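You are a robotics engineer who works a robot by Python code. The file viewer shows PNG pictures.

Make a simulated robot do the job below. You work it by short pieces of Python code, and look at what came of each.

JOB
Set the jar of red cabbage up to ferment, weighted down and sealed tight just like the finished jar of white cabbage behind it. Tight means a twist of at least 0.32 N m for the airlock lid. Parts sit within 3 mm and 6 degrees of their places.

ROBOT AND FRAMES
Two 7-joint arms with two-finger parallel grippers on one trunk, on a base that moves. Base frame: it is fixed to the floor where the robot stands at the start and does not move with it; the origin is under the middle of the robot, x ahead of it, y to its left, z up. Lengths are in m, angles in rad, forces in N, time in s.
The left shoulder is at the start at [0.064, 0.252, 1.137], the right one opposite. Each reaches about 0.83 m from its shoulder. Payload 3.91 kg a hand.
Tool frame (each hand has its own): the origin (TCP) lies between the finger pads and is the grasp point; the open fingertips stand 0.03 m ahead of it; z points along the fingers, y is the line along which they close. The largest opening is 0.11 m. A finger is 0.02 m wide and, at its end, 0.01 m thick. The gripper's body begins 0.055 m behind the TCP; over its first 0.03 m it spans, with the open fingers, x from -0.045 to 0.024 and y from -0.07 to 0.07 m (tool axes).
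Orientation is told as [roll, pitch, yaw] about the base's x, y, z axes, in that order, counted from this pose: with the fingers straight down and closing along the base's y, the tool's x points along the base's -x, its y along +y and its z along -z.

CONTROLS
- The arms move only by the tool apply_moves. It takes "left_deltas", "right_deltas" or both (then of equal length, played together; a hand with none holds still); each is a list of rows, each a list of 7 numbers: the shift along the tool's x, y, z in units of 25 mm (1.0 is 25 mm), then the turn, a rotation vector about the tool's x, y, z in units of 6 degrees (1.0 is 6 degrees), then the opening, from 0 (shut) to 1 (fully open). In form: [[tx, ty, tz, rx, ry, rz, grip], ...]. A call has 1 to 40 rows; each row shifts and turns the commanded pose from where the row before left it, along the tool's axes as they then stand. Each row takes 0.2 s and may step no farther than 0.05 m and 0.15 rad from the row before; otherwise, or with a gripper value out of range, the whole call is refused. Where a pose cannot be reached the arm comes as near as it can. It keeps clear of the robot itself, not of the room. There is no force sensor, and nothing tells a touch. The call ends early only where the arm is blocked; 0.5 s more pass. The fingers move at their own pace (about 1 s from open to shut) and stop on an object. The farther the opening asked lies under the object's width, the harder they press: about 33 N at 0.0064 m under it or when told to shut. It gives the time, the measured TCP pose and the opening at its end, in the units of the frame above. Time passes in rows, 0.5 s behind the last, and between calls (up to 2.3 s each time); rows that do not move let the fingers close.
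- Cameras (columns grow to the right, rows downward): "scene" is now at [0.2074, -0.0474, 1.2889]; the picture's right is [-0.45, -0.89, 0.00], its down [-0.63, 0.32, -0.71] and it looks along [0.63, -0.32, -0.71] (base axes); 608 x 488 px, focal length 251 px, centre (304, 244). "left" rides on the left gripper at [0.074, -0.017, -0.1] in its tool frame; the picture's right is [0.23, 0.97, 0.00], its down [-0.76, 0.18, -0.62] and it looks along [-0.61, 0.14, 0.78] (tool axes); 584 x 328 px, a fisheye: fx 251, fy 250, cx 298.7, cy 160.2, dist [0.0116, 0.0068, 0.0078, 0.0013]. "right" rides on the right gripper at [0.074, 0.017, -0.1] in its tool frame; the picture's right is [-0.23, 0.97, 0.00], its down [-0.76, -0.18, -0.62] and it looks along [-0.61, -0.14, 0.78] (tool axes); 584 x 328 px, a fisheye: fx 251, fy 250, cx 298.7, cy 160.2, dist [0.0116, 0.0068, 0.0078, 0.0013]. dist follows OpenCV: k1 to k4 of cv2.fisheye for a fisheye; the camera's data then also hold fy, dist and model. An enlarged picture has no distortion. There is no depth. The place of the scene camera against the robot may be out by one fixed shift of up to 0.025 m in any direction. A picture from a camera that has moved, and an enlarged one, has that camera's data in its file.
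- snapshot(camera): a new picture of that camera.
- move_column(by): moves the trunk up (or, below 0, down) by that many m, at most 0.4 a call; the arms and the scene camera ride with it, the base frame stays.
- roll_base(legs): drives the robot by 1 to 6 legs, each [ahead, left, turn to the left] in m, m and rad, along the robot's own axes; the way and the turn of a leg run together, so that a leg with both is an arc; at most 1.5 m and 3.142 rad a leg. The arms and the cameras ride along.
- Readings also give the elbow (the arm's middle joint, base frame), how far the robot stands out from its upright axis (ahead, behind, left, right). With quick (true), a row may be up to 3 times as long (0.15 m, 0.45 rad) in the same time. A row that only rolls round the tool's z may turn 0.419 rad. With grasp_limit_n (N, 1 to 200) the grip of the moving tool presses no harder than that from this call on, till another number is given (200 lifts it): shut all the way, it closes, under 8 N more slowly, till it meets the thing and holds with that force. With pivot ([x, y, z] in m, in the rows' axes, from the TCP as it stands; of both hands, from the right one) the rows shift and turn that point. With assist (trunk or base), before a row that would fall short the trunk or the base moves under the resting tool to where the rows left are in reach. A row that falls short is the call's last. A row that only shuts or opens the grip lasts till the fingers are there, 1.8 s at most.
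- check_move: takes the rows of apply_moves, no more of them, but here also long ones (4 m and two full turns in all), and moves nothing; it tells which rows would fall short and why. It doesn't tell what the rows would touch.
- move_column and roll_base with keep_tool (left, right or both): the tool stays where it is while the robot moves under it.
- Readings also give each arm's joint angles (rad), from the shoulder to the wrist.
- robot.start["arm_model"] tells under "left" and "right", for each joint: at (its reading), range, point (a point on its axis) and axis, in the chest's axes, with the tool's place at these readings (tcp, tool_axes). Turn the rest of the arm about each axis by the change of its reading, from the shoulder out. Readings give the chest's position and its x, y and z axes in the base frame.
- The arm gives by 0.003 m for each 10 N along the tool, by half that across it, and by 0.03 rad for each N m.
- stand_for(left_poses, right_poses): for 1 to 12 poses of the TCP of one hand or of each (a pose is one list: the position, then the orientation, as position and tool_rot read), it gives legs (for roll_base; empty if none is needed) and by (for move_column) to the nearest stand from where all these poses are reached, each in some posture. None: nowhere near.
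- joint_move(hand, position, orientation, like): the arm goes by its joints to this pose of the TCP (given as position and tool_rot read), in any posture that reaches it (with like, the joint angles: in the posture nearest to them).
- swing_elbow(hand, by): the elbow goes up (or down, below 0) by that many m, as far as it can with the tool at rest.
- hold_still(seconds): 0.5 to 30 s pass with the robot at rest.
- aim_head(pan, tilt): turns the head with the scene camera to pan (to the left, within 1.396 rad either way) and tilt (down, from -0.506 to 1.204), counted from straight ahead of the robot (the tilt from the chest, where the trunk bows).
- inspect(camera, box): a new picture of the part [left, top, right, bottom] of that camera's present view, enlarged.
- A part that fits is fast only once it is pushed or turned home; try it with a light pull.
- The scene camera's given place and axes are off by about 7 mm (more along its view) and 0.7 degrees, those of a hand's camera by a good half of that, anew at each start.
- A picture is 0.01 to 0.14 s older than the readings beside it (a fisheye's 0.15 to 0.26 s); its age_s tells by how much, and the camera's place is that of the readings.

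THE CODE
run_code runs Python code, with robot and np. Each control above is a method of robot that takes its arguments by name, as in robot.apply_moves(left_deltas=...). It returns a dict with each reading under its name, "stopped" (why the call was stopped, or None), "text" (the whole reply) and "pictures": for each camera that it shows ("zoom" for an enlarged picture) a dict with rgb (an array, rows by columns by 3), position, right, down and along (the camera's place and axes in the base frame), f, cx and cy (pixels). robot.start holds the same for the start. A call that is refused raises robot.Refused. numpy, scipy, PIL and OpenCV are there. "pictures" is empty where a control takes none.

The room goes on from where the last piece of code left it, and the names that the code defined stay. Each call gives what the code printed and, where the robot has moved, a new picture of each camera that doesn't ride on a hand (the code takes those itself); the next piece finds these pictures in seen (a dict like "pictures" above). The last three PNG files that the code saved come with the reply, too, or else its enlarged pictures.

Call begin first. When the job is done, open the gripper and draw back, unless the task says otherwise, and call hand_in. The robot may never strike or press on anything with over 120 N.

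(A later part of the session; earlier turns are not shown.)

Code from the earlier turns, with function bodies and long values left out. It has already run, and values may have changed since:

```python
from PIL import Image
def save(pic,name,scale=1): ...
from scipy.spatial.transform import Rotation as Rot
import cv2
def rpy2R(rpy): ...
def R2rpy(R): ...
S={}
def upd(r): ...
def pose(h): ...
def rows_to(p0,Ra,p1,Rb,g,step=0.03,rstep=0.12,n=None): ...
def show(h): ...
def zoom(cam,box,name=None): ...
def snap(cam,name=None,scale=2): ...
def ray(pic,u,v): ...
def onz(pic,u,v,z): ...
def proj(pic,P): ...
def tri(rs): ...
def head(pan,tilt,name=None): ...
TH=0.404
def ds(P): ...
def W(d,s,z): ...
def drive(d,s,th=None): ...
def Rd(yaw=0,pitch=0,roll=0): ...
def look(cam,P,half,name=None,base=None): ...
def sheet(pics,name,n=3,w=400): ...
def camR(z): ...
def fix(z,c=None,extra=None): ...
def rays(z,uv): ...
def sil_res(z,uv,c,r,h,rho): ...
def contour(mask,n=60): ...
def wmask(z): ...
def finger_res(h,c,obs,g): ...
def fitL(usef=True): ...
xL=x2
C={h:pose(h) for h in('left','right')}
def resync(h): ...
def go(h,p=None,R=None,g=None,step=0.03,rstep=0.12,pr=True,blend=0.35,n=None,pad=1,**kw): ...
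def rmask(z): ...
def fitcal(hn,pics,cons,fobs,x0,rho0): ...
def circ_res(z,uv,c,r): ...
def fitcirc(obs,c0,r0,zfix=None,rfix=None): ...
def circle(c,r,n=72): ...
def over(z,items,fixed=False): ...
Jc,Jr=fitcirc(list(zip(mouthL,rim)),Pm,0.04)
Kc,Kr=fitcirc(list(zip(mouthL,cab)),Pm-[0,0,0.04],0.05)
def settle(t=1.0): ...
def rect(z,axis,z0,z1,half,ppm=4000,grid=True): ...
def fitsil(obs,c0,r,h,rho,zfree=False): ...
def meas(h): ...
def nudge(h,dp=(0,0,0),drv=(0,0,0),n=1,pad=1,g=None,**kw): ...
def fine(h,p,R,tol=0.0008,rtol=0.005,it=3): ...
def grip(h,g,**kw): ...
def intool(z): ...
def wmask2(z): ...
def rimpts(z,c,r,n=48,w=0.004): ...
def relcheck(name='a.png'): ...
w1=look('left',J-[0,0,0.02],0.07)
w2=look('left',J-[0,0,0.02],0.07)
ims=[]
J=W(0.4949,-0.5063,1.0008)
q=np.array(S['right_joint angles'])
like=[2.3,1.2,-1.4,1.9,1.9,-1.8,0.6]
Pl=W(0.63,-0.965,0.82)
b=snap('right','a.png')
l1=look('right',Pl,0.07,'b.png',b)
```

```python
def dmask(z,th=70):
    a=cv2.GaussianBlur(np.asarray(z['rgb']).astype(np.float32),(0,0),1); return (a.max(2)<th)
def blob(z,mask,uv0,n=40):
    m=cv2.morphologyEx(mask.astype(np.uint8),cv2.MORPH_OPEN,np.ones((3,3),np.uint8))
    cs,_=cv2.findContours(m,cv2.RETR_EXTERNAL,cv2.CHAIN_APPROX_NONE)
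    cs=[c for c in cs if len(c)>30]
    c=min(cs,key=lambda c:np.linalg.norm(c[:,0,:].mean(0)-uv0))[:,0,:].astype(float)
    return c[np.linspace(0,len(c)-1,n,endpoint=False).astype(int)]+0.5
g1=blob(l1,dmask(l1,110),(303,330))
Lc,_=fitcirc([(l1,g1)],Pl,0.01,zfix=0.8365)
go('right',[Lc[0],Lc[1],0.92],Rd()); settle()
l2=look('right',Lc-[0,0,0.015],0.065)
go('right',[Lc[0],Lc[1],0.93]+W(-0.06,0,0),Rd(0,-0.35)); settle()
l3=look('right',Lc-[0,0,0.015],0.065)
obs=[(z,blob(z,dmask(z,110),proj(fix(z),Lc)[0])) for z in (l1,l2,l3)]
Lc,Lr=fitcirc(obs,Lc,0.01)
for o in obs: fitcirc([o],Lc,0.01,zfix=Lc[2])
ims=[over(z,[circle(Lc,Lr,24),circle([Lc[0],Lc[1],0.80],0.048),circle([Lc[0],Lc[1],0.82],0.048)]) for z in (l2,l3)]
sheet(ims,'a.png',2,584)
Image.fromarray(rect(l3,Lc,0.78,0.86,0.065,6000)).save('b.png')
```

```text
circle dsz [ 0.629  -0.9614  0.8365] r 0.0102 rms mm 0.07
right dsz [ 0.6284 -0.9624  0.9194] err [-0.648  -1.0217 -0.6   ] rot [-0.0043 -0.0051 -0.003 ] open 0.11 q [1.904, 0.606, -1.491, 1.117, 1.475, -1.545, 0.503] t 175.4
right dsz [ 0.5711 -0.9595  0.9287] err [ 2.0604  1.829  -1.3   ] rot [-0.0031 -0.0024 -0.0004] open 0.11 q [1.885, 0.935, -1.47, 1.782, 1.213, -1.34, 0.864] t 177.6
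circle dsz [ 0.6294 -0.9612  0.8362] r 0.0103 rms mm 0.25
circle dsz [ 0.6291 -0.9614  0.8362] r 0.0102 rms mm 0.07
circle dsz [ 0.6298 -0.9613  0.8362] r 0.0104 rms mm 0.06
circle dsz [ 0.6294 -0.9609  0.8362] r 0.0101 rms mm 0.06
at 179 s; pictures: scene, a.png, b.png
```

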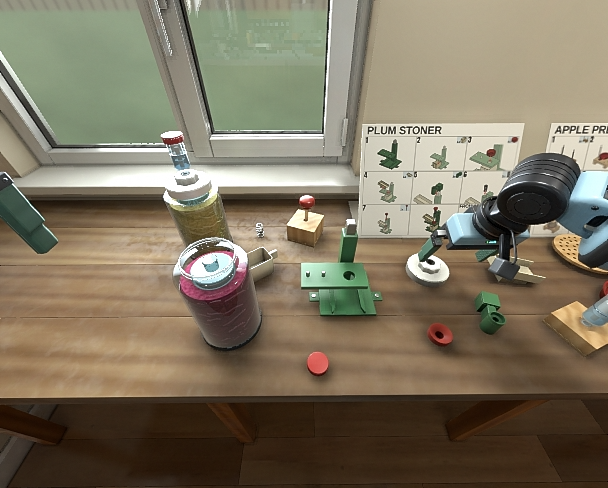

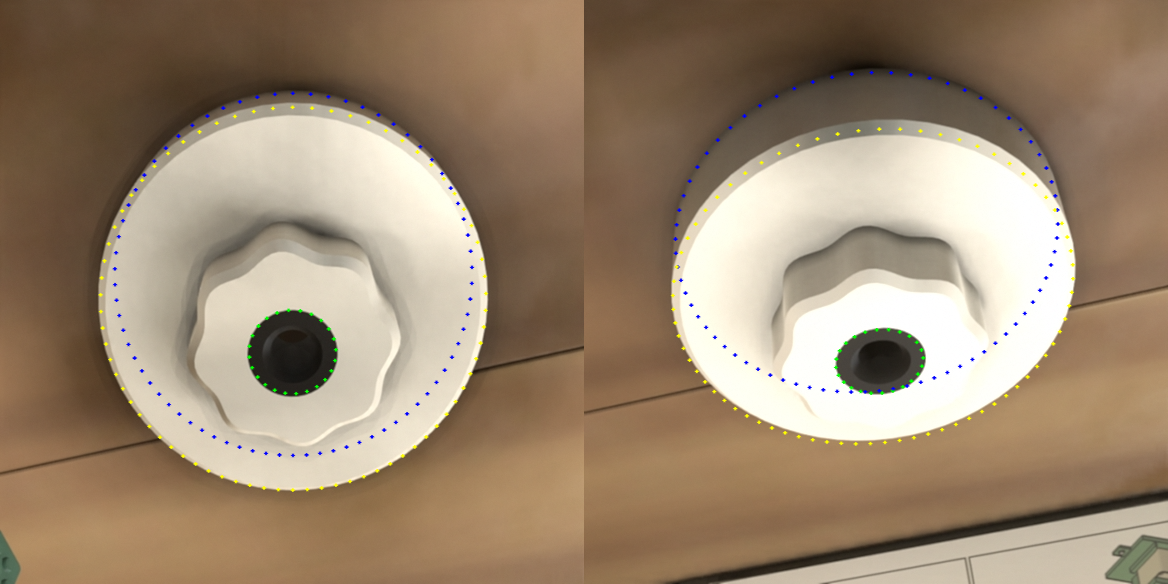

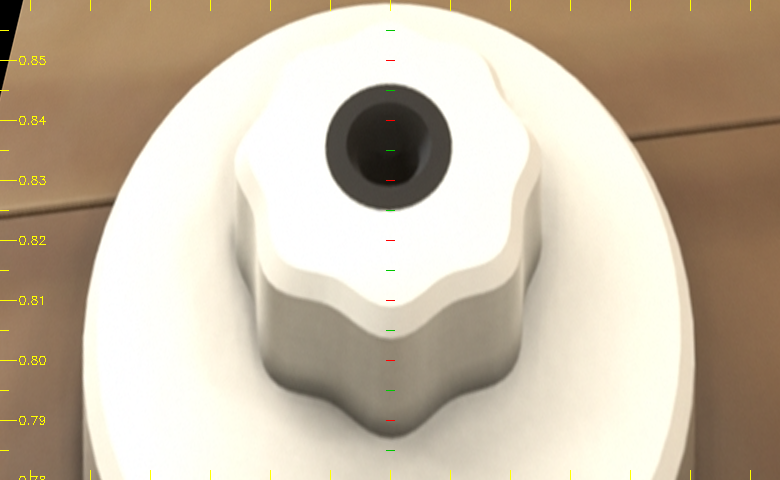

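```python
go('right',[Lc[0],Lc[1],0.90],Rd(),g=1.0)
go('right',[Lc[0],Lc[1],0.862],Rd(),step=0.015)
fine('right',[Lc[0],Lc[1],0.858],Rd(),it=2)
nudge('right',[0,0,-0.023],n=4)
fine('right',[Lc[0],Lc[1],0.835],Rd(),it=2)
z=look('right',Lc-[0,0,0.015],0.075,'a.png')
ct,_=fitcirc([(intool(z),blob(z,dmask(z,110),proj(fix(z),Lc)[0]))],[0,0,0],0.01,zfix=0.8362-0.835)
```

```text
right dsz [ 0.6288 -0.9631  0.9013] err [-0.6014 -1.9018  1.3   ] rot [ 0.0018  0.0008 -0.    ] open 0.11 q [1.895, 0.611, -1.471, 1.124, 1.464, -1.543, 0.499] t 179.9
right dsz [ 0.6293 -0.9635  0.8622] err [-0.1283 -2.3216  0.2   ] rot [ 0.0009  0.0004 -0.    ] open 0.11 q [1.834, 0.592, -1.496, 1.082, 1.447, -1.466, 0.48] t 180.9
right fine 2 [ 0.6297 -0.9611  0.8572] err mm [ 0.3143  0.0833 -0.7647] rot [-0.0066 -0.0021  0.0009]
right fine 2 [ 0.6298 -0.9611  0.8344] err mm [ 0.362   0.1213 -0.5762] rot [0.0022 0.0024 0.0001]
circle dsz [ 0.0572 -0.0256  0.0012] r 0.1238 rms mm 16.13
at 188 s; pictures: scene, a.png
```

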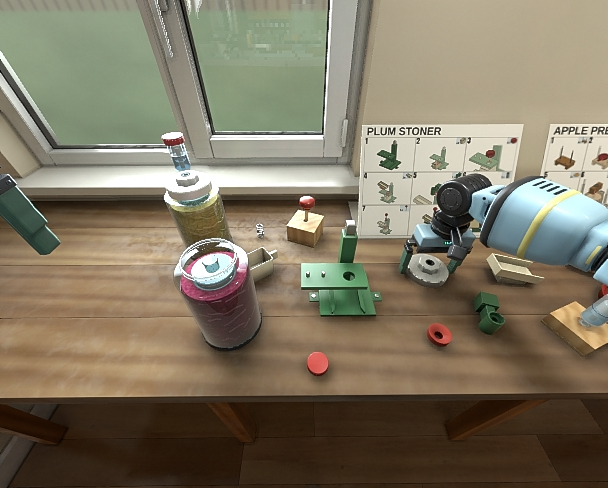

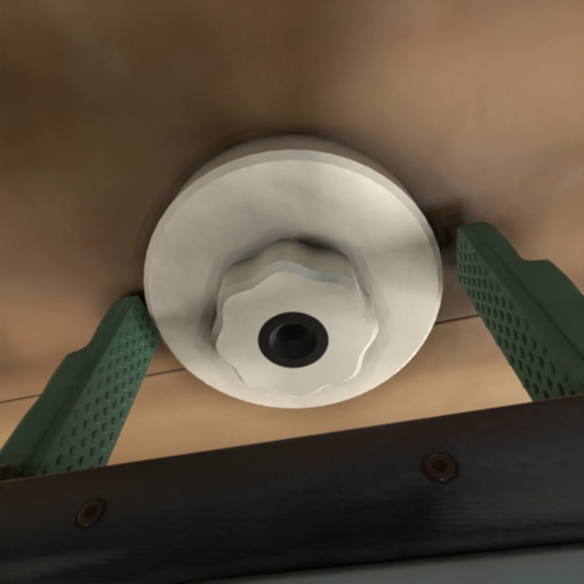

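```python
def blob(z,mask,uv0,n=40):
    m=cv2.morphologyEx(mask.astype(np.uint8),cv2.MORPH_OPEN,np.ones((3,3),np.uint8))
    k,lab,st,cen=cv2.connectedComponentsWithStats(m)
    i=min([i for i in range(1,k) if st[i,4]>100],key=lambda i:np.linalg.norm(cen[i]-uv0))
    c=max(cv2.findContours((lab==i).astype(np.uint8),cv2.RETR_EXTERNAL,cv2.CHAIN_APPROX_NONE)[0],key=len)[:,0,:].astype(float)
    return c[np.linspace(0,len(c)-1,n,endpoint=False).astype(int)]+0.5
def grom_in_hand(name=None,dz=0.0015):
    p,R=pose('right'); z=look('right',p+R@np.array([0,0,0.012]),0.06,name); q=intool(z)
    uv=blob(z,dmask(z,90),proj(fix(q),[0,0,dz])[0])
    c,r=fitcirc([(q,uv)],[0,0,0],0.01,zfix=dz); return c
grom_in_hand();
grip('right',0.0,grasp_limit_n=200); settle(0.6)
pgl,_=meas('right'); print(ds(pgl))
cl=grom_in_hand(dz=0.8362-pgl[2])
nudge('right',[0,0,0.04],n=5); settle(0.6)
cl=grom_in_hand('a.png',dz=0.8362-pgl[2]); print(S['right_opening'])
```

```text
circle dsz [ 0.0003 -0.0004  0.0015] r 0.0105 rms mm 0.05
right opening 0.0939 [ 0.6295 -0.9619  0.8346]
[ 0.6298 -0.9612  0.8344]
circle dsz [0.0003 0.     0.0018] r 0.0104 rms mm 0.06
circle dsz [0.0003 0.     0.0018] r 0.0105 rms mm 0.06
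0.0939
at 192 s; pictures: scene, a.png
```

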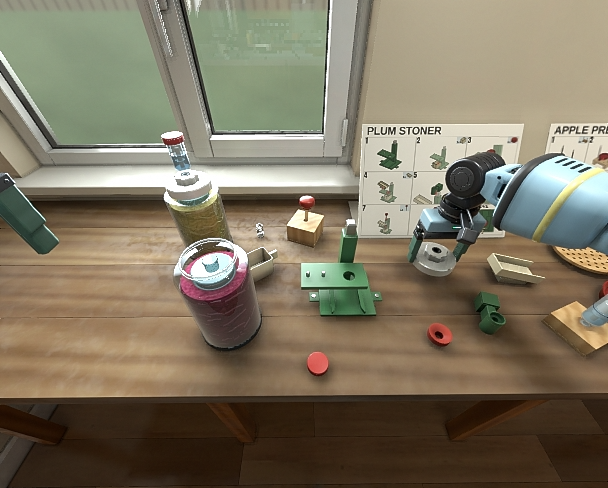

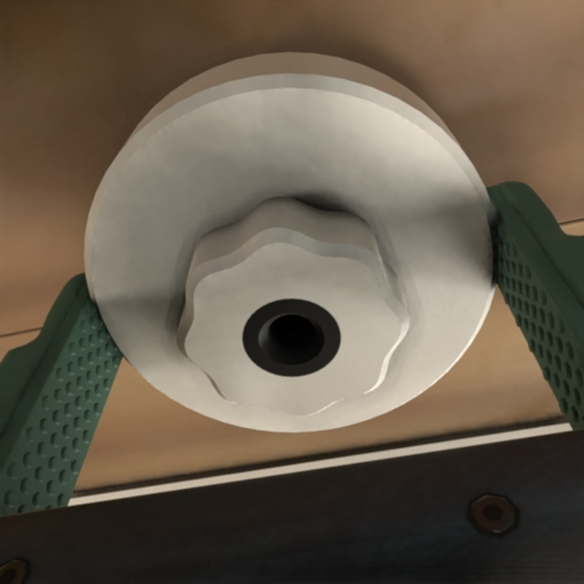

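```python
go('right',[Lc[0],Lc[1],1.0],Rd(),step=0.025)
go('right',W(0.47,-0.93,1.10),Rd(),step=0.025)
drive(-0.04,-0.42,TH); settle(0.6); resync('left'); resync('right')
print(ds(S['left_position']),ds(S['right_position']))
go('left',W(0.36,-0.18,1.06),Rd(-0.6,-0.5))
go('left',W(0.40,-0.30,1.02),Rd(-1.1,-0.9)); settle()
b=snap('left','a.png')
sj0=look('left',J-[0,0,0.0],0.075,'b.png',b)
print(ds(fix(sj0)['position']))
Image.fromarray(rect(sj0,J,0.94,1.04,0.07,6000)).save('c.png')
```

```text
right dsz [ 0.6291 -0.9607  0.9993] err [-0.3409  0.4882 -0.7   ] rot [0.002 0.003 0.001] open 0.0939 q [2.058, 0.606, -1.452, 1.121, 1.534, -1.702, 0.504] t 193.4
right dsz [ 0.4715 -0.9304  1.1014] err [ 1.5372 -0.3586  1.4   ] rot [0.002 0.003 0.001] open 0.0939 q [2.227, 0.89, -1.403, 1.827, 1.789, -1.85, 0.97] t 195.7
base ds [-0.0427 -0.4235  0.    ] 0.398
[ 0.3814 -0.0701  1.1177] [ 0.4336 -0.6864  1.1008]
left dsz [ 0.3567 -0.1792  1.0621] err [-3.3431  0.7696  2.1   ] rot [ 0.0062 -0.0002 -0.0036] open 0.11 q [2.019, 1.265, -1.19, 2.443, 1.567, -1.398, 0.602] t 201.1
left dsz [ 0.3988 -0.2988  1.022 ] err [-1.1658  1.1607  2.    ] rot [ 0.0016 -0.      0.0016] open 0.11 q [1.73, 1.077, -1.23, 2.335, 1.37, -0.829, 0.183] t 202.9
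[ 0.3203 -0.1967  1.0275]
at 204 s; pictures: scene, a.png, b.png, c.png
```

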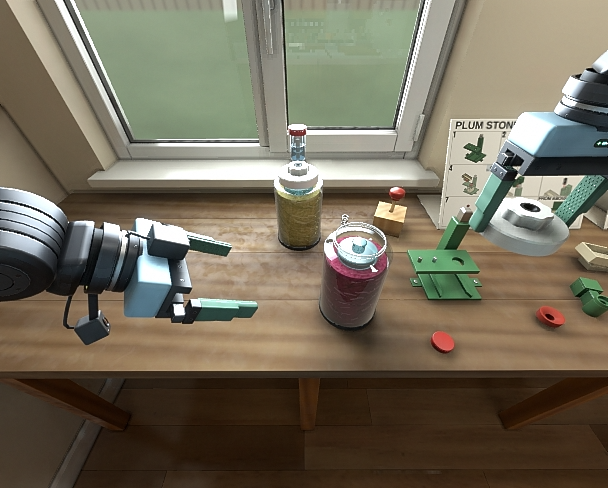

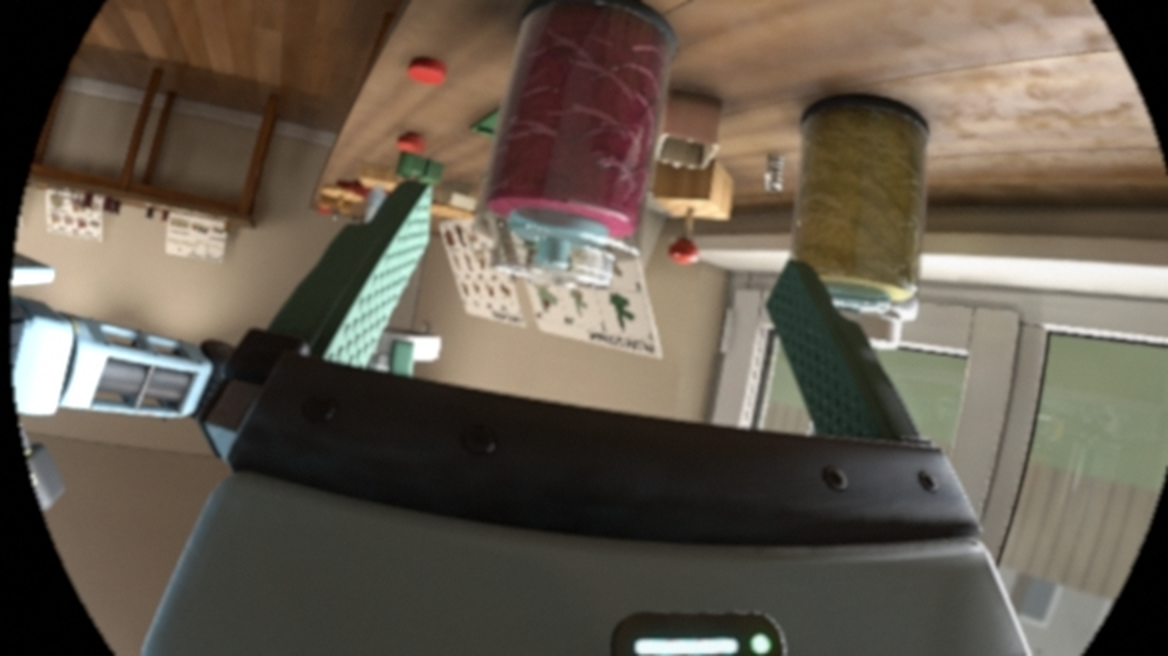

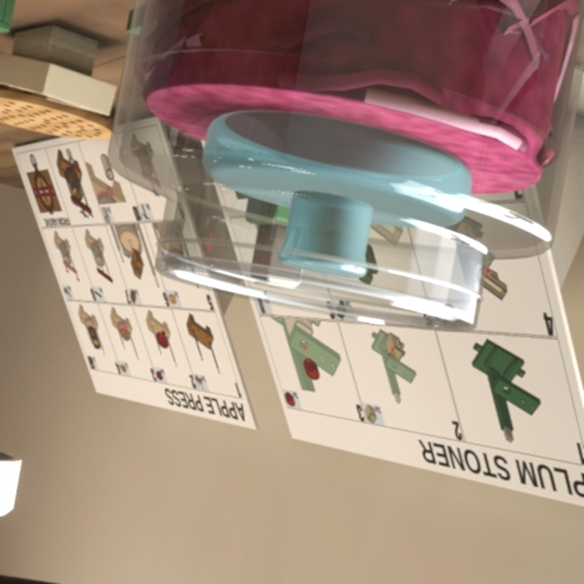

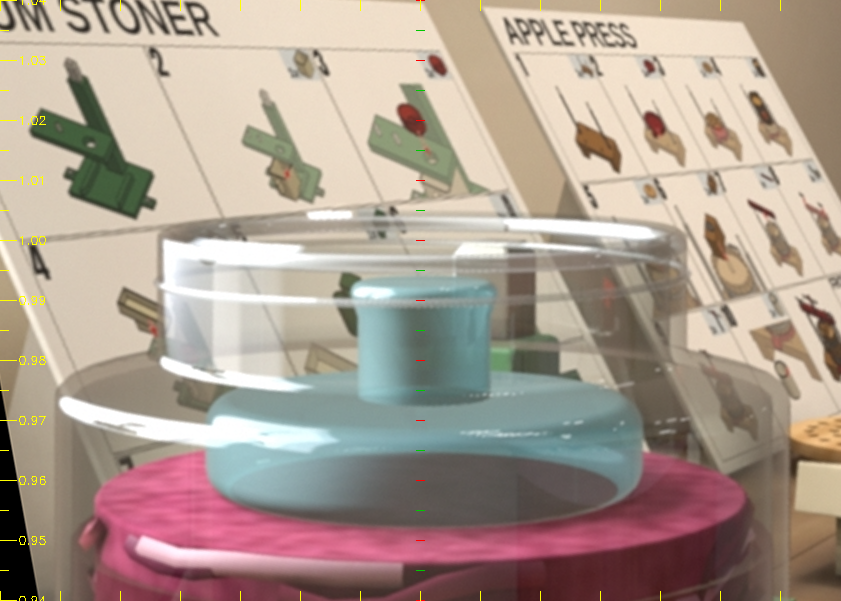

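```python
go('right',[J[0],J[1],1.10]+W(0.035,-0.01,0),Rd(),step=0.025); settle()
z=look('right',J,0.06)
pts=rimpts(z,J,Jr); pts=pts[pts[:,1]<380]
cj,rj=fitcirc([(z,pts)],J,0.041,zfix=J[2])
im=over(z,[circle(J,0.0411),circle([J[0],J[1],0.9596],Kr)]); 
for u,v in pts: cv2.circle(im,(int(u),int(v)),2,(255,0,0),-1)
Image.fromarray(im).save('a.png')
print(S['right_joint angles'])
```

```text
right dsz [ 0.5275 -0.5161  1.0997] err [-2.4149  0.1976 -0.3   ] rot [-0.0005 -0.0013 -0.005 ] open 0.0939 q [2.236, 0.312, -1.473, 1.272, 1.721, -1.787, 0.986] t 206.1
circle dsz [ 0.4941 -0.5049  1.0008] r 0.0411 rms mm 0.25
[2.236, 0.312, -1.473, 1.272, 1.721, -1.787, 0.986]
at 207 s; pictures: scene, a.png
```

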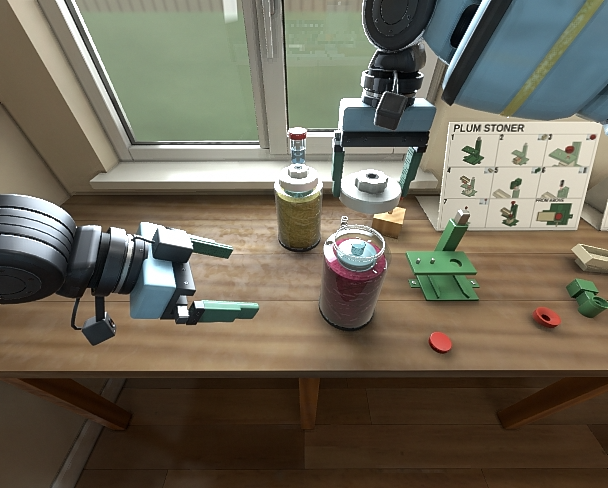

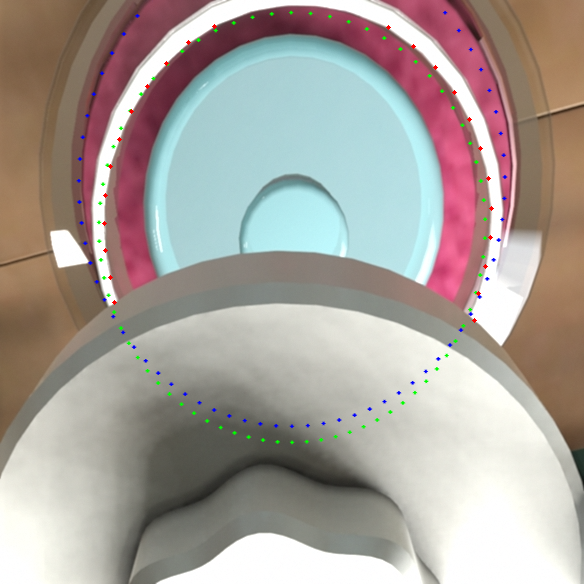

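```python
J=W(0.4945,-0.5055,1.0008)
go('right',[J[0],J[1],1.08],Rd(1.8),rstep=0.14)
YAW0=3.6
go('right',[J[0],J[1],1.08],Rd(YAW0),rstep=0.14)
go('right',[J[0],J[1],1.046],Rd(YAW0),step=0.01)
pm,Rm=fine('right',[J[0],J[1],1.042],Rd(YAW0),rtol=0.004)
def side(name,z0=0.94,z1=1.06,half=0.07,zc=1.0,hs=0.075,ppm=6000):
    z=look('left',[J[0],J[1],zc],hs); im=rect(z,J,z0,z1,half,ppm)
    if name: Image.fromarray(im).save(name)
    return z,im
side('a.png')
look('scene',J+[0,0,0.015],0.08,'b.png')
look('right',J,0.075,'c.png');
```

```text
right dsz [ 0.4953 -0.5059  1.0822] err [ 0.7928 -0.4286  2.2   ] rot [0.0046 0.0022 0.003 ] open 0.0939 q [2.131, 0.351, -1.379, 1.452, 1.656, -1.81, -0.686] t 210.0
right dsz [ 0.4955 -0.5071  1.0807] err [ 0.9514 -1.584   0.7   ] rot [-0.0008  0.0007 -0.0018] open 0.0939 q [2.147, 0.353, -1.398, 1.45, 1.67, -1.801, -2.482] t 213.1
right dsz [ 0.495  -0.5058  1.0454] err [ 0.517  -0.3107 -0.6   ] rot [ 0.0007  0.0008 -0.0028] open 0.0939 q [2.107, 0.367, -1.401, 1.492, 1.63, -1.775, -2.463] t 214.4
right fine 2 [ 0.4943 -0.5057  1.0415] err mm [-0.2492 -0.1825 -0.457 ] rot [-0.0002 -0.0004  0.0002]
at 218 s; pictures: scene, a.png, b.png, c.png
```

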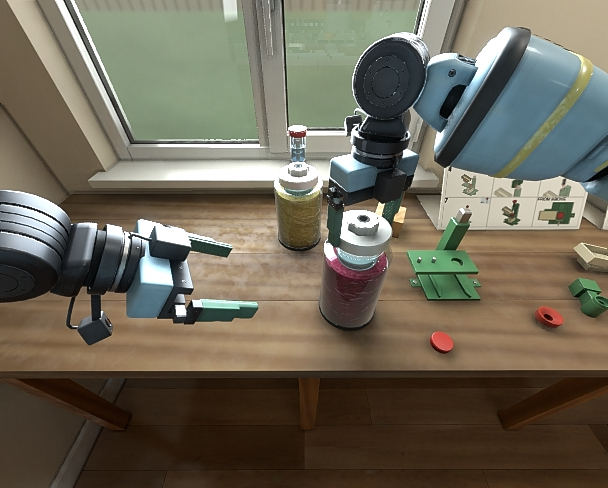

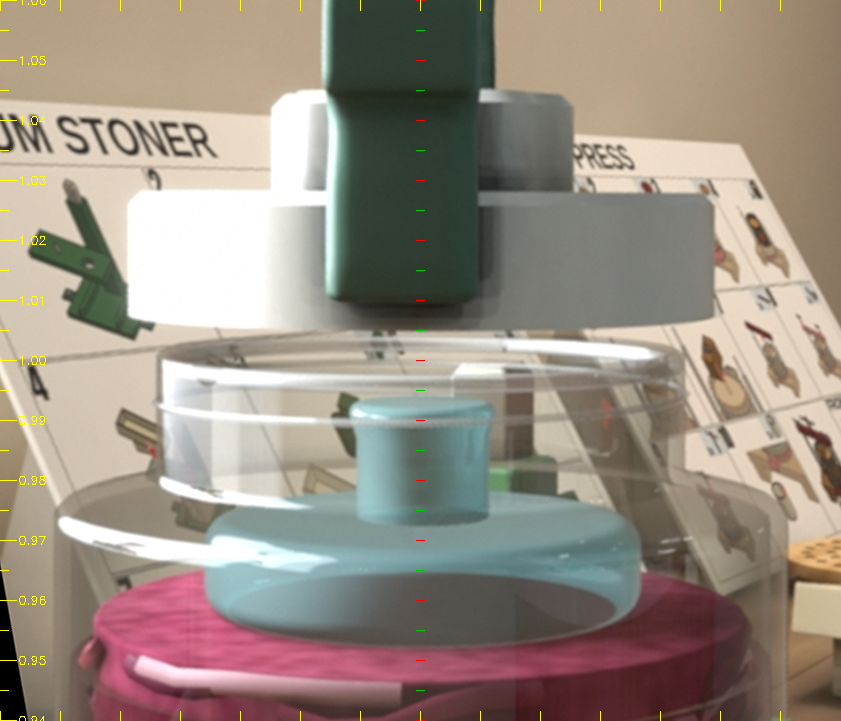

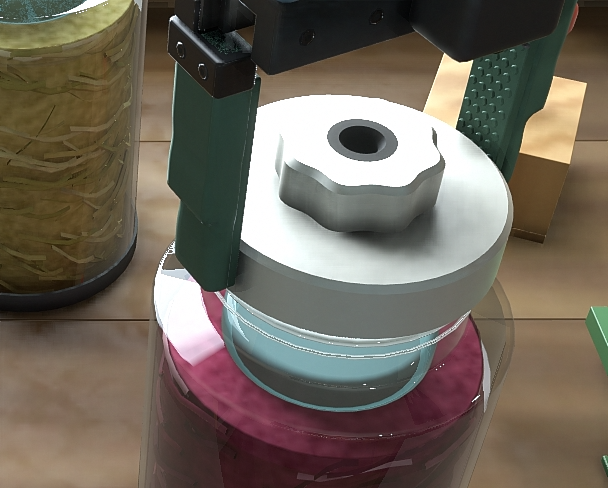

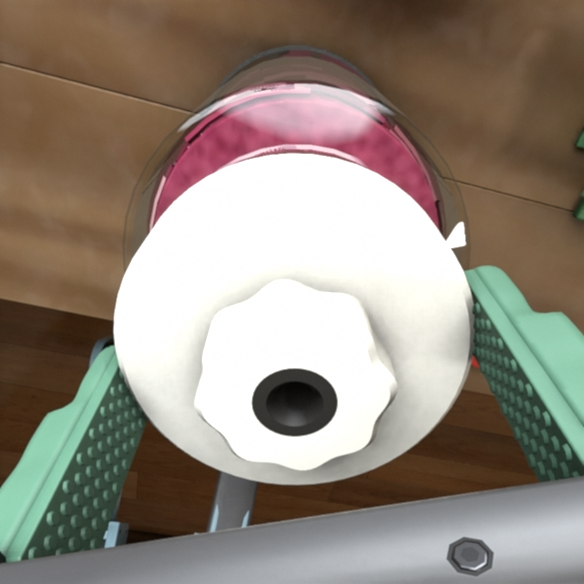

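```python
zref=look('scene',[J[0],J[1],0.88],0.09)   # for the jar's turn
sref=look('left',[J[0],J[1],0.90],0.09)
off=pm-C['right'][0]; print('meas-cmd',ds(off))
for dz in (-0.006,-0.004,-0.004,-0.003,-0.003):
    nudge('right',[0,0,dz],n=2,pad=2)
    p,R=meas('right'); print('cmd',ds(C['right'][0]+off),'meas',ds(p),Rot.from_matrix(R@C['right'][1].T).as_rotvec())
    if p[2]-(C['right'][0]+off)[2]>0.003: break
settle(0.6); p,R=meas('right'); print(ds(p))
side('a.png');
```

```text
meas-cmd [-0.0008 -0.001   0.0006]
cmd [ 0.4943 -0.5057  1.0355] meas [ 0.4942 -0.5036  1.0351] [-0.0036  0.0001  0.0022]
cmd [ 0.4943 -0.5057  1.0315] meas [ 0.4947 -0.5062  1.0311] [-0.0028  0.001   0.0011]
cmd [ 0.4943 -0.5057  1.0275] meas [ 0.4945 -0.5052  1.0264] [-0.003  -0.0001  0.0026]
cmd [ 0.4943 -0.5057  1.0245] meas [ 0.4946 -0.5052  1.0242] [-0.0043 -0.0011  0.0023]
cmd [ 0.4943 -0.5057  1.0215] meas [ 0.4946 -0.5052  1.0242] [-0.0043 -0.0012  0.0023]
[ 0.4946 -0.5052  1.0242]
at 223 s; pictures: scene, a.png
```

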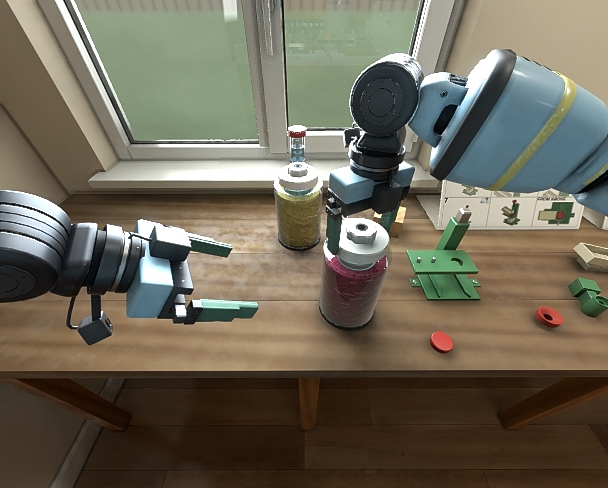

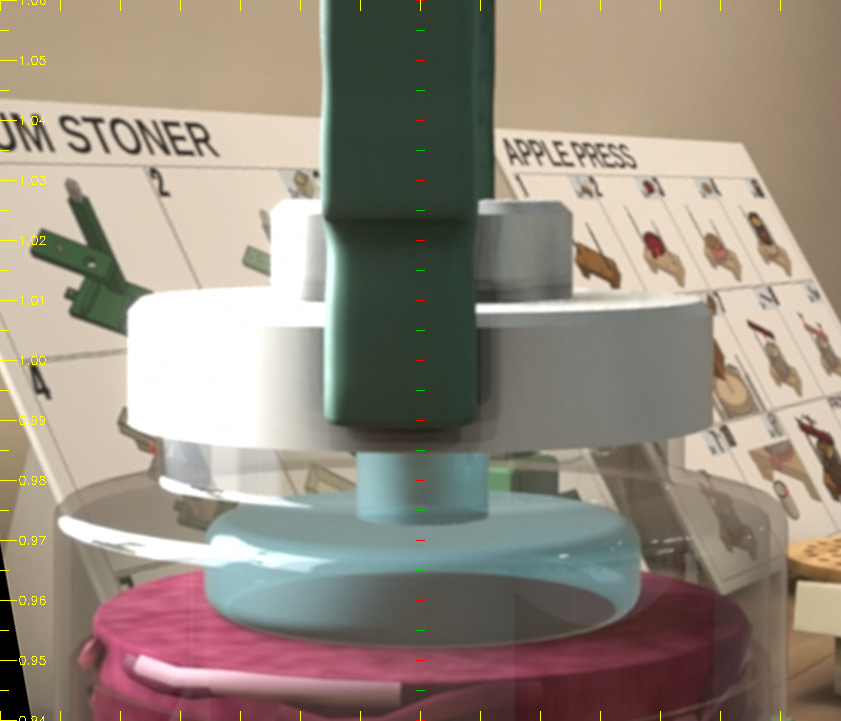

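```python
def unwrap(z,r=0.054,z0=0.83,z1=0.94):
    q=fix(z); v=q['position'][:2]-J[:2]; a0=unwrap.a0
    A,Z=np.meshgrid(a0+np.radians(np.arange(-55,55,0.25)),np.arange(z1,z0,-0.0004))
    P=np.stack([J[0]+r*np.cos(A),J[1]+r*np.sin(A),Z],-1)
    uv=proj(q,P.reshape(-1,3)).reshape(*A.shape,2).astype(np.float32)-.5
    g=cv2.remap(np.asarray(z['rgb']).astype(np.float32),uv[...,0],uv[...,1],cv2.INTER_LINEAR)
    return g
v=fix(sref)['position'][:2]-J[:2]; unwrap.a0=np.arctan2(v[1],v[0])
def hp(g): 
    g=g.mean(2); return np.clip(cv2.GaussianBlur(g,(0,0),1)-cv2.GaussianBlur(g,(0,0),6),-15,15)
Uref=unwrap(sref)
def jarturn():
    z=look('left',[J[0],J[1],0.90],0.09); U=unwrap(z)
    m=cv2.matchTemplate(hp(U),hp(Uref)[15:-15,140:-140],cv2.TM_CCOEFF_NORMED); _,mx,_,loc=cv2.minMaxLoc(m)
    jarturn.U=U
    return (loc[0]-140)*0.25,round(mx,2)
def lobe():
    p,R=pose('right'); z=look('right',p+R@np.array([0,0,0.012]),0.06); lobe.z=z; return z
def yawerr():
    p,R=meas('right'); return p,Rot.from_matrix(R@C['right'][1].T).as_rotvec()
turned=0.0
lob0=lobe()
def turn(a,dz,n=None):
    global turned
    n=n or max(1,int(np.ceil(abs(a)/0.1)))
    r=nudge('right',[0,0,dz],[0,0,-a],n=n,pad=2); turned+=a
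    p,e=yawerr()
    print('turned %.2f'%turned,'cmdz %.4f'%(C['right'][0]+off)[2],'meas',ds(p),'rot lag',e,'jar',jarturn(),'q7',S['right_joint angles'][6],'open',S['right_opening'])
    return r
print(jarturn())
for i in range(4):
    r=turn(0.5,-0.0005)
    if r['stopped'] or abs(jarturn()[0])>3: break
side('a.png'); sheet([lob0,lobe()],'b.png',2,500)
Image.fromarray(np.vstack([Uref,jarturn.U]).astype(np.uint8)).save('c.png')
```

```text
(0.0, 0.99)
turned 0.50 cmdz 1.0210 meas [ 0.4944 -0.5051  1.0241] rot lag [-0.0039  0.0018  0.0008] jar (-0.5, 0.98) q7 -1.96 open 0.0939
turned 1.00 cmdz 1.0205 meas [ 0.4941 -0.5055  1.0237] rot lag [-0.0036  0.0044  0.0029] jar (-0.5, 0.98) q7 -1.464 open 0.0939
turned 1.50 cmdz 1.0200 meas [ 0.4944 -0.5063  1.023 ] rot lag [-0.0014  0.0035  0.0048] jar (-0.75, 0.97) q7 -0.965 open 0.0939
turned 2.00 cmdz 1.0195 meas [ 0.4941 -0.5049  1.0229] rot lag [0.0007 0.0033 0.0029] jar (-0.75, 0.97) q7 -0.464 open 0.0939
at 229 s; pictures: scene, a.png, b.png, c.png
```

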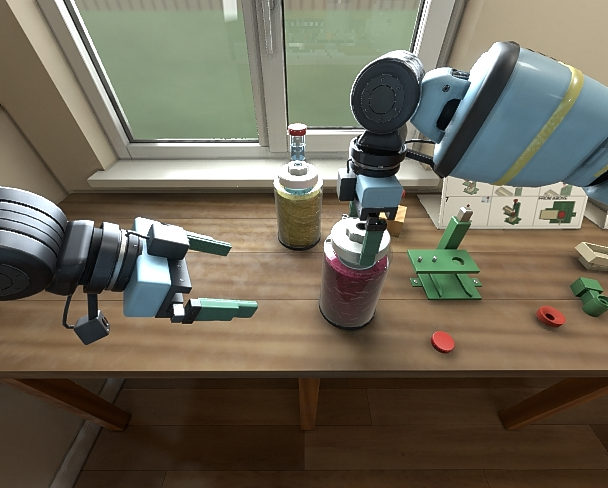

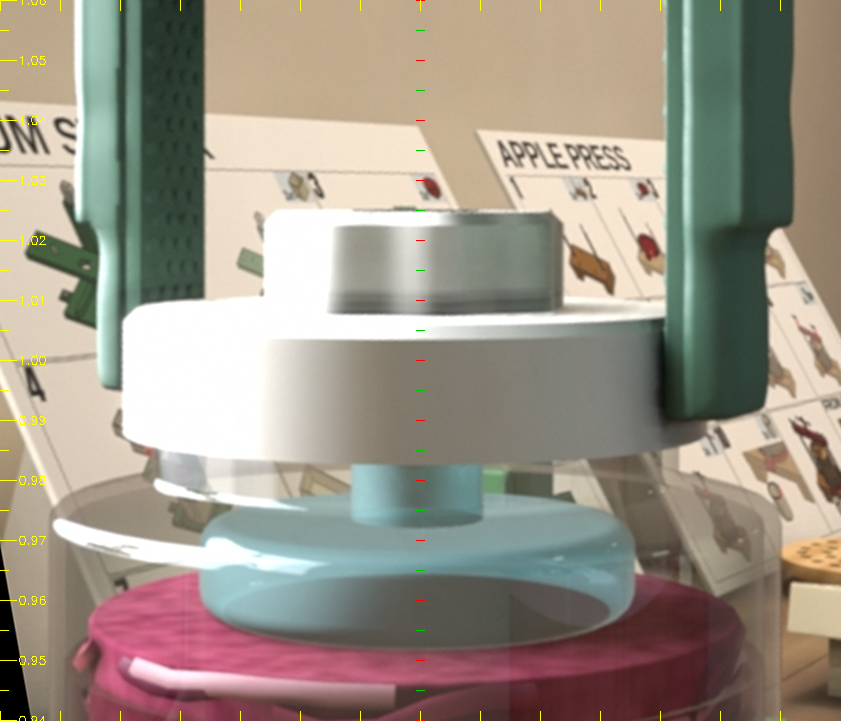

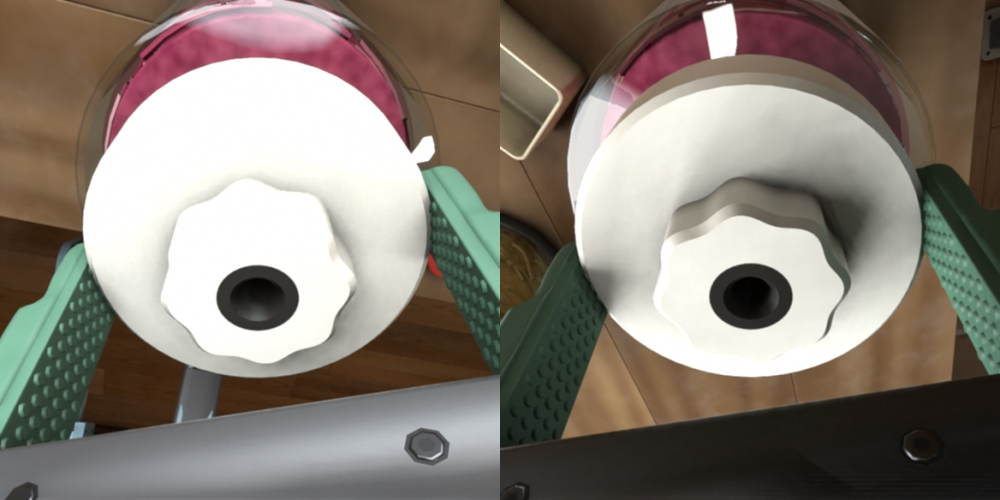

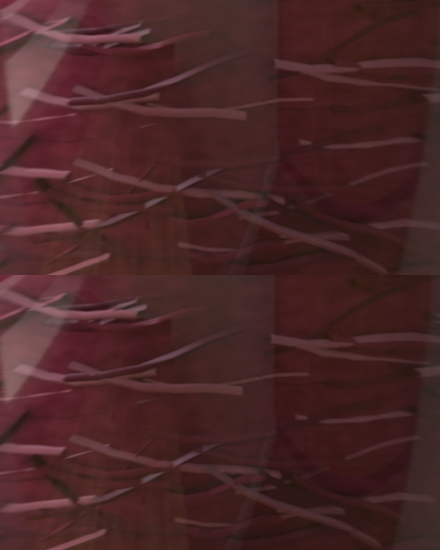

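```python
for i in range(7):
    r=turn(0.45,-0.00035)
    p,e=yawerr()
    if r['stopped'] or abs(jarturn()[0])>3 or e[2]>0.015: break
side('a.png'); sheet([lob0,lobe()],'b.png',2,500)
Image.fromarray(np.vstack([Uref,jarturn.U]).astype(np.uint8)).save('c.png')
```

```text
turned 2.45 cmdz 1.0192 meas [ 0.4951 -0.5051  1.0222] rot lag [0.0018 0.0025 0.0067] jar (-0.5, 0.99) q7 -0.016 open 0.0939
turned 2.90 cmdz 1.0188 meas [ 0.495  -0.5044  1.0219] rot lag [0.0042 0.0021 0.0063] jar (1.0, 0.98) q7 0.431 open 0.0939
turned 3.35 cmdz 1.0185 meas [ 0.4947 -0.5055  1.0214] rot lag [ 0.004  -0.0002 -0.0016] jar (0.75, 0.98) q7 0.888 open 0.0939
turned 3.80 cmdz 1.0181 meas [ 0.4948 -0.5052  1.0211] rot lag [ 0.0026 -0.0018 -0.0008] jar (0.75, 0.98) q7 1.339 open 0.0939
turned 4.25 cmdz 1.0178 meas [ 0.4952 -0.5063  1.0213] rot lag [ 0.002  -0.0031  0.0048] jar (-0.25, 0.98) q7 1.784 open 0.0939
turned 4.70 cmdz 1.0174 meas [ 0.4953 -0.5072  1.0208] rot lag [-0.0012 -0.0042  0.0036] jar (0.0, 0.98) q7 2.232 open 0.0939
turned 5.15 cmdz 1.0171 meas [ 0.4948 -0.506   1.0199] rot lag [-0.0013 -0.0037 -0.0028] jar (0.0, 0.99) q7 2.688 open 0.0939
at 239 s; pictures: scene, a.png, b.png, c.png
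```

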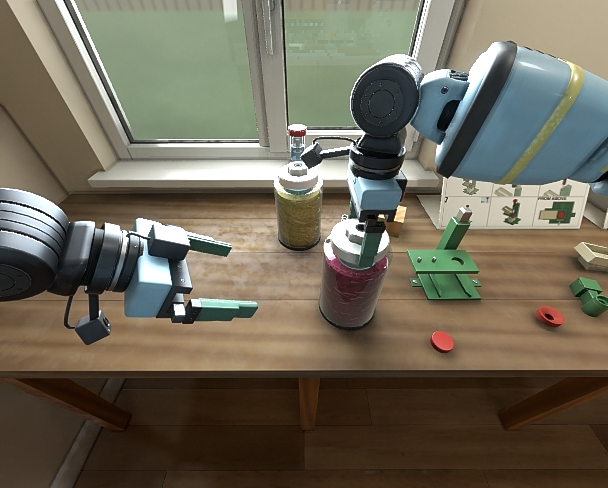

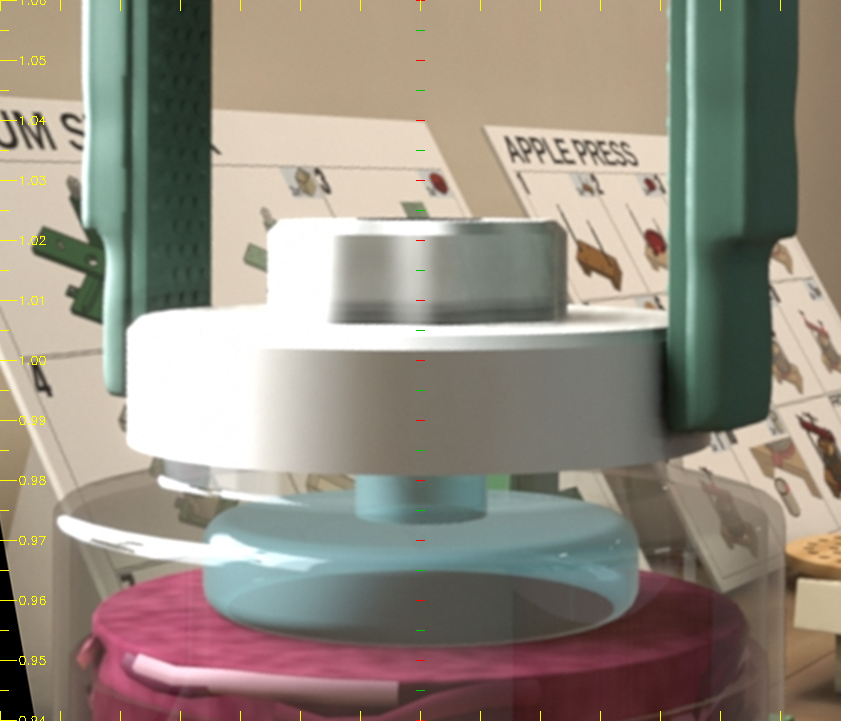

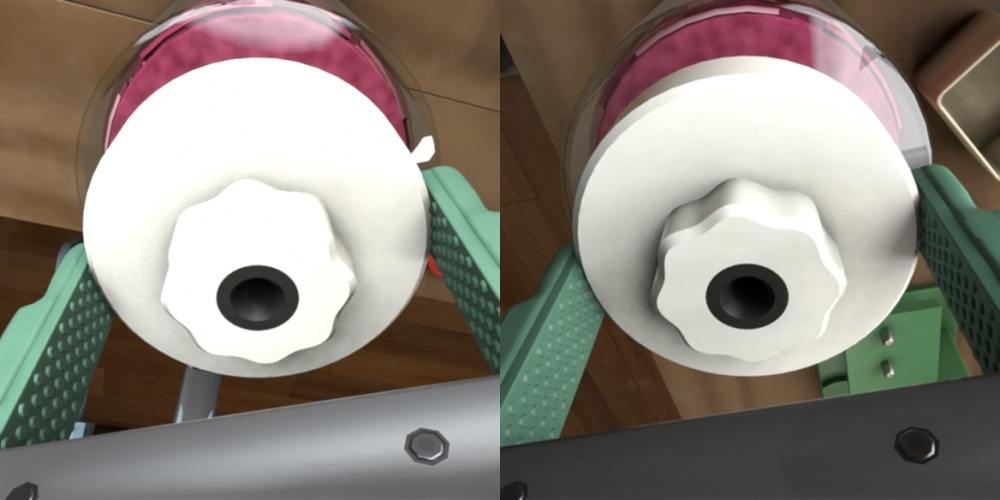

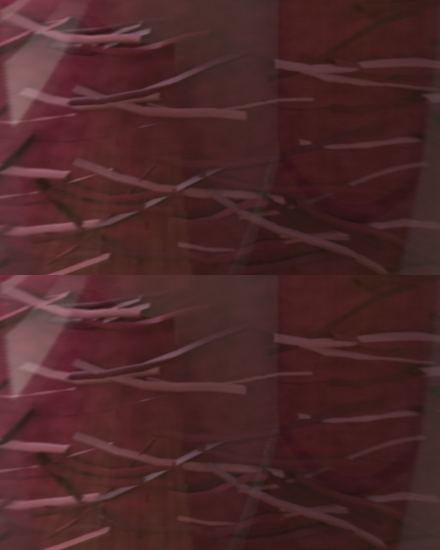

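```python
nudge('right',[0,0,0.0028],n=1)
grip('right',1.0)
nudge('right',[0,0,0.025],n=3)
J=W(0.4947,-0.5056,1.0008)
go('right',[J[0],J[1],1.045],Rd(0.9),rstep=0.14)
go('right',[J[0],J[1],1.045],Rd(3.3),rstep=0.14)
go('right',[J[0],J[1],1.021],Rd(3.3),step=0.008)
pm,Rm=fine('right',[J[0],J[1],1.020],Rd(3.3),rtol=0.004)
c=grom_in_hand('a.png',dz=1.0225-pm[2])
```

```text
right opening 0.1098 [ 0.4948 -0.5038  1.0184]
right dsz [ 0.495  -0.507   1.0434] err [ 0.3443 -1.4187 -1.6   ] rot [ 0.0036 -0.002   0.004 ] open 0.1098 q [2.117, 0.374, -1.421, 1.503, 1.637, -1.752, 0.234] t 245.5
right dsz [ 0.4953 -0.5053  1.0423] err [ 0.5528  0.341  -2.7   ] rot [-0.0019  0.0012 -0.0028] open 0.1098 q [2.103, 0.361, -1.391, 1.491, 1.621, -1.78, -2.162] t 249.6
right dsz [ 0.4949 -0.505   1.0195] err [ 0.2243  0.5902 -1.5   ] rot [-0.0019  0.0012 -0.0038] open 0.1098 q [2.063, 0.367, -1.407, 1.508, 1.59, -1.749, -2.155] t 250.6
right fine 3 [ 0.4939 -0.5062  1.0205] err mm [-0.8244 -0.597   0.4608] rot [0.0056 0.0036 0.0054]
circle dsz [ 0.0004 -0.0004  0.002 ] r 0.0102 rms mm 0.06
at 255 s; pictures: scene, a.png
```

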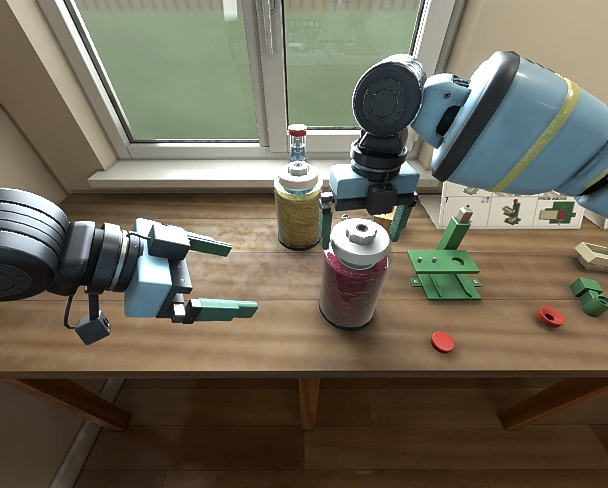

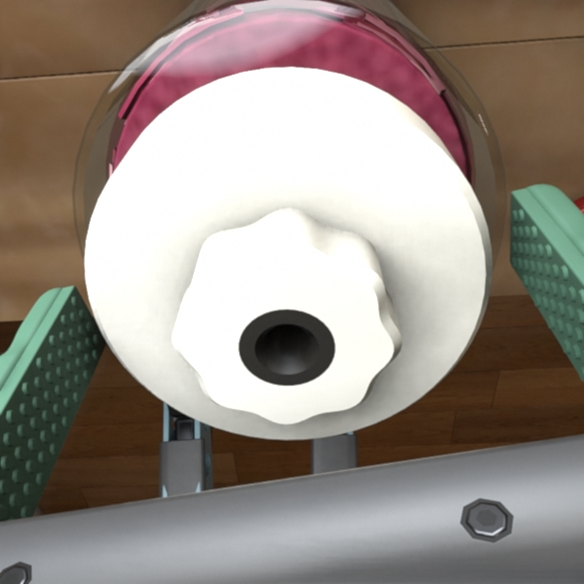

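```python
grip('right',0.0); settle(0.6)
pm,Rm=meas('right'); off=pm-C['right'][0]
nudge('right',[0,0,-0.004],n=2,pad=2)
lob0=lobe(); p,e0=yawerr(); print(ds(p),e0,jarturn())
for i in range(22):
    r=turn(0.1,-0.00008)
    p,e=yawerr()
    if r['stopped'] or abs(jarturn()[0])>2.5 or e[2]-e0[2]>0.012: break
side('a.png'); sheet([lob0,lobe()],'b.png',2,500)
Image.fromarray(np.vstack([Uref,jarturn.U]).astype(np.uint8)).save('c.png')
```

```text
right opening 0.0955 [ 0.4942 -0.5061  1.0204]
[ 0.4938 -0.5059  1.0204] [0.0025 0.0046 0.0043] (0.0, 0.99)
turned 5.25 cmdz 1.0164 meas [ 0.4941 -0.5061  1.0206] rot lag [0.0023 0.0024 0.0071] jar (0.0, 0.98) q7 -2.07 open 0.0953
turned 5.35 cmdz 1.0163 meas [ 0.4943 -0.5061  1.0204] rot lag [0.0012 0.0026 0.0051] jar (0.0, 0.97) q7 -1.969 open 0.0953
turned 5.45 cmdz 1.0162 meas [ 0.494  -0.5062  1.0204] rot lag [0.0032 0.0025 0.007 ] jar (0.0, 0.98) q7 -1.871 open 0.0953
turned 5.55 cmdz 1.0162 meas [ 0.4941 -0.5059  1.0206] rot lag [0.0019 0.0019 0.0064] jar (0.0, 0.99) q7 -1.77 open 0.0953
turned 5.65 cmdz 1.0161 meas [ 0.4945 -0.5056  1.0199] rot lag [0.002  0.0032 0.0068] jar (0.0, 0.98) q7 -1.672 open 0.0953
turned 5.75 cmdz 1.0160 meas [ 0.4943 -0.5064  1.0201] rot lag [0.0021 0.0017 0.0014] jar (0.0, 0.97) q7 -1.564 open 0.0953
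turned 5.85 cmdz 1.0159 meas [ 0.4943 -0.5065  1.0208] rot lag [0.0041 0.0019 0.0018] jar (0.0, 0.97) q7 -1.464 open 0.0953
turned 5.95 cmdz 1.0158 meas [ 0.4943 -0.5062  1.0206] rot lag [0.0033 0.0013 0.0051] jar (0.0, 0.98) q7 -1.367 open 0.0953
turned 6.05 cmdz 1.0158 meas [ 0.494  -0.506   1.0204] rot lag [0.0034 0.0012 0.0056] jar (0.0, 0.97) q7 -1.267 open 0.0953
turned 6.15 cmdz 1.0157 meas [ 0.4941 -0.5055  1.0203] rot lag [ 0.0033 -0.0001  0.0066] jar (-0.25, 0.97) q7 -1.168 open 0.0953
turned 6.25 cmdz 1.0156 meas [ 0.4946 -0.5064  1.0201] rot lag [ 0.0033 -0.0005  0.0003] jar (1.0, 0.97) q7 -1.061 open 0.0953
turned 6.35 cmdz 1.0155 meas [ 0.4949 -0.5058  1.0201] rot lag [0.0046 0.0008 0.0033] jar (1.0, 0.99) q7 -0.963 open 0.0953
turned 6.45 cmdz 1.0154 meas [ 0.4944 -0.5064  1.0203] rot lag [0.0027 0.0004 0.0037] jar (1.25, 0.98) q7 -0.864 open 0.0953
turned 6.55 cmdz 1.0154 meas [ 0.4942 -0.5065  1.0202] rot lag [ 0.0049 -0.0004  0.0051] jar (1.25, 0.99) q7 -0.764 open 0.0953
turned 6.65 cmdz 1.0153 meas [ 0.4934 -0.5064  1.02  ] rot lag [0.0058 0.0003 0.008 ] jar (1.0, 0.99) q7 -0.667 open 0.0953
turned 6.75 cmdz 1.0152 meas [ 0.4944 -0.5065  1.0199] rot lag [ 0.0052 -0.0012  0.0024] jar (1.25, 0.98) q7 -0.562 open 0.0953
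turned 6.85 cmdz 1.0151 meas [ 0.4947 -0.5069  1.0199] rot lag [ 0.0044 -0.0016  0.0021] jar (1.0, 0.99) q7 -0.466 open 0.0953
turned 6.95 cmdz 1.0150 meas [ 0.494  -0.5059  1.0198] rot lag [ 0.0059 -0.0034  0.0062] jar (0.75, 0.98) q7 -0.367 open 0.0953
turned 7.05 cmdz 1.0150 meas [ 0.4944 -0.5063  1.0203] rot lag [ 0.0041 -0.0037  0.0081] jar (0.75, 0.98) q7 -0.271 open 0.0953
turned 7.15 cmdz 1.0149 meas [ 0.4939 -0.5062  1.0193] rot lag [ 0.0036 -0.0032  0.0046] jar (1.0, 0.99) q7 -0.168 open 0.0953
turned 7.25 cmdz 1.0148 meas [ 0.4948 -0.5063  1.0196] rot lag [ 0.004  -0.0037  0.0047] jar (1.0, 0.99) q7 -0.065 open 0.0953
turned 7.35 cmdz 1.0147 meas [ 0.495  -0.5059  1.0189] rot lag [ 0.0034 -0.0059  0.0038] jar (1.0, 0.99) q7 0.035 open 0.0953
at 273 s; pictures: scene, a.png, b.png, c.png
```

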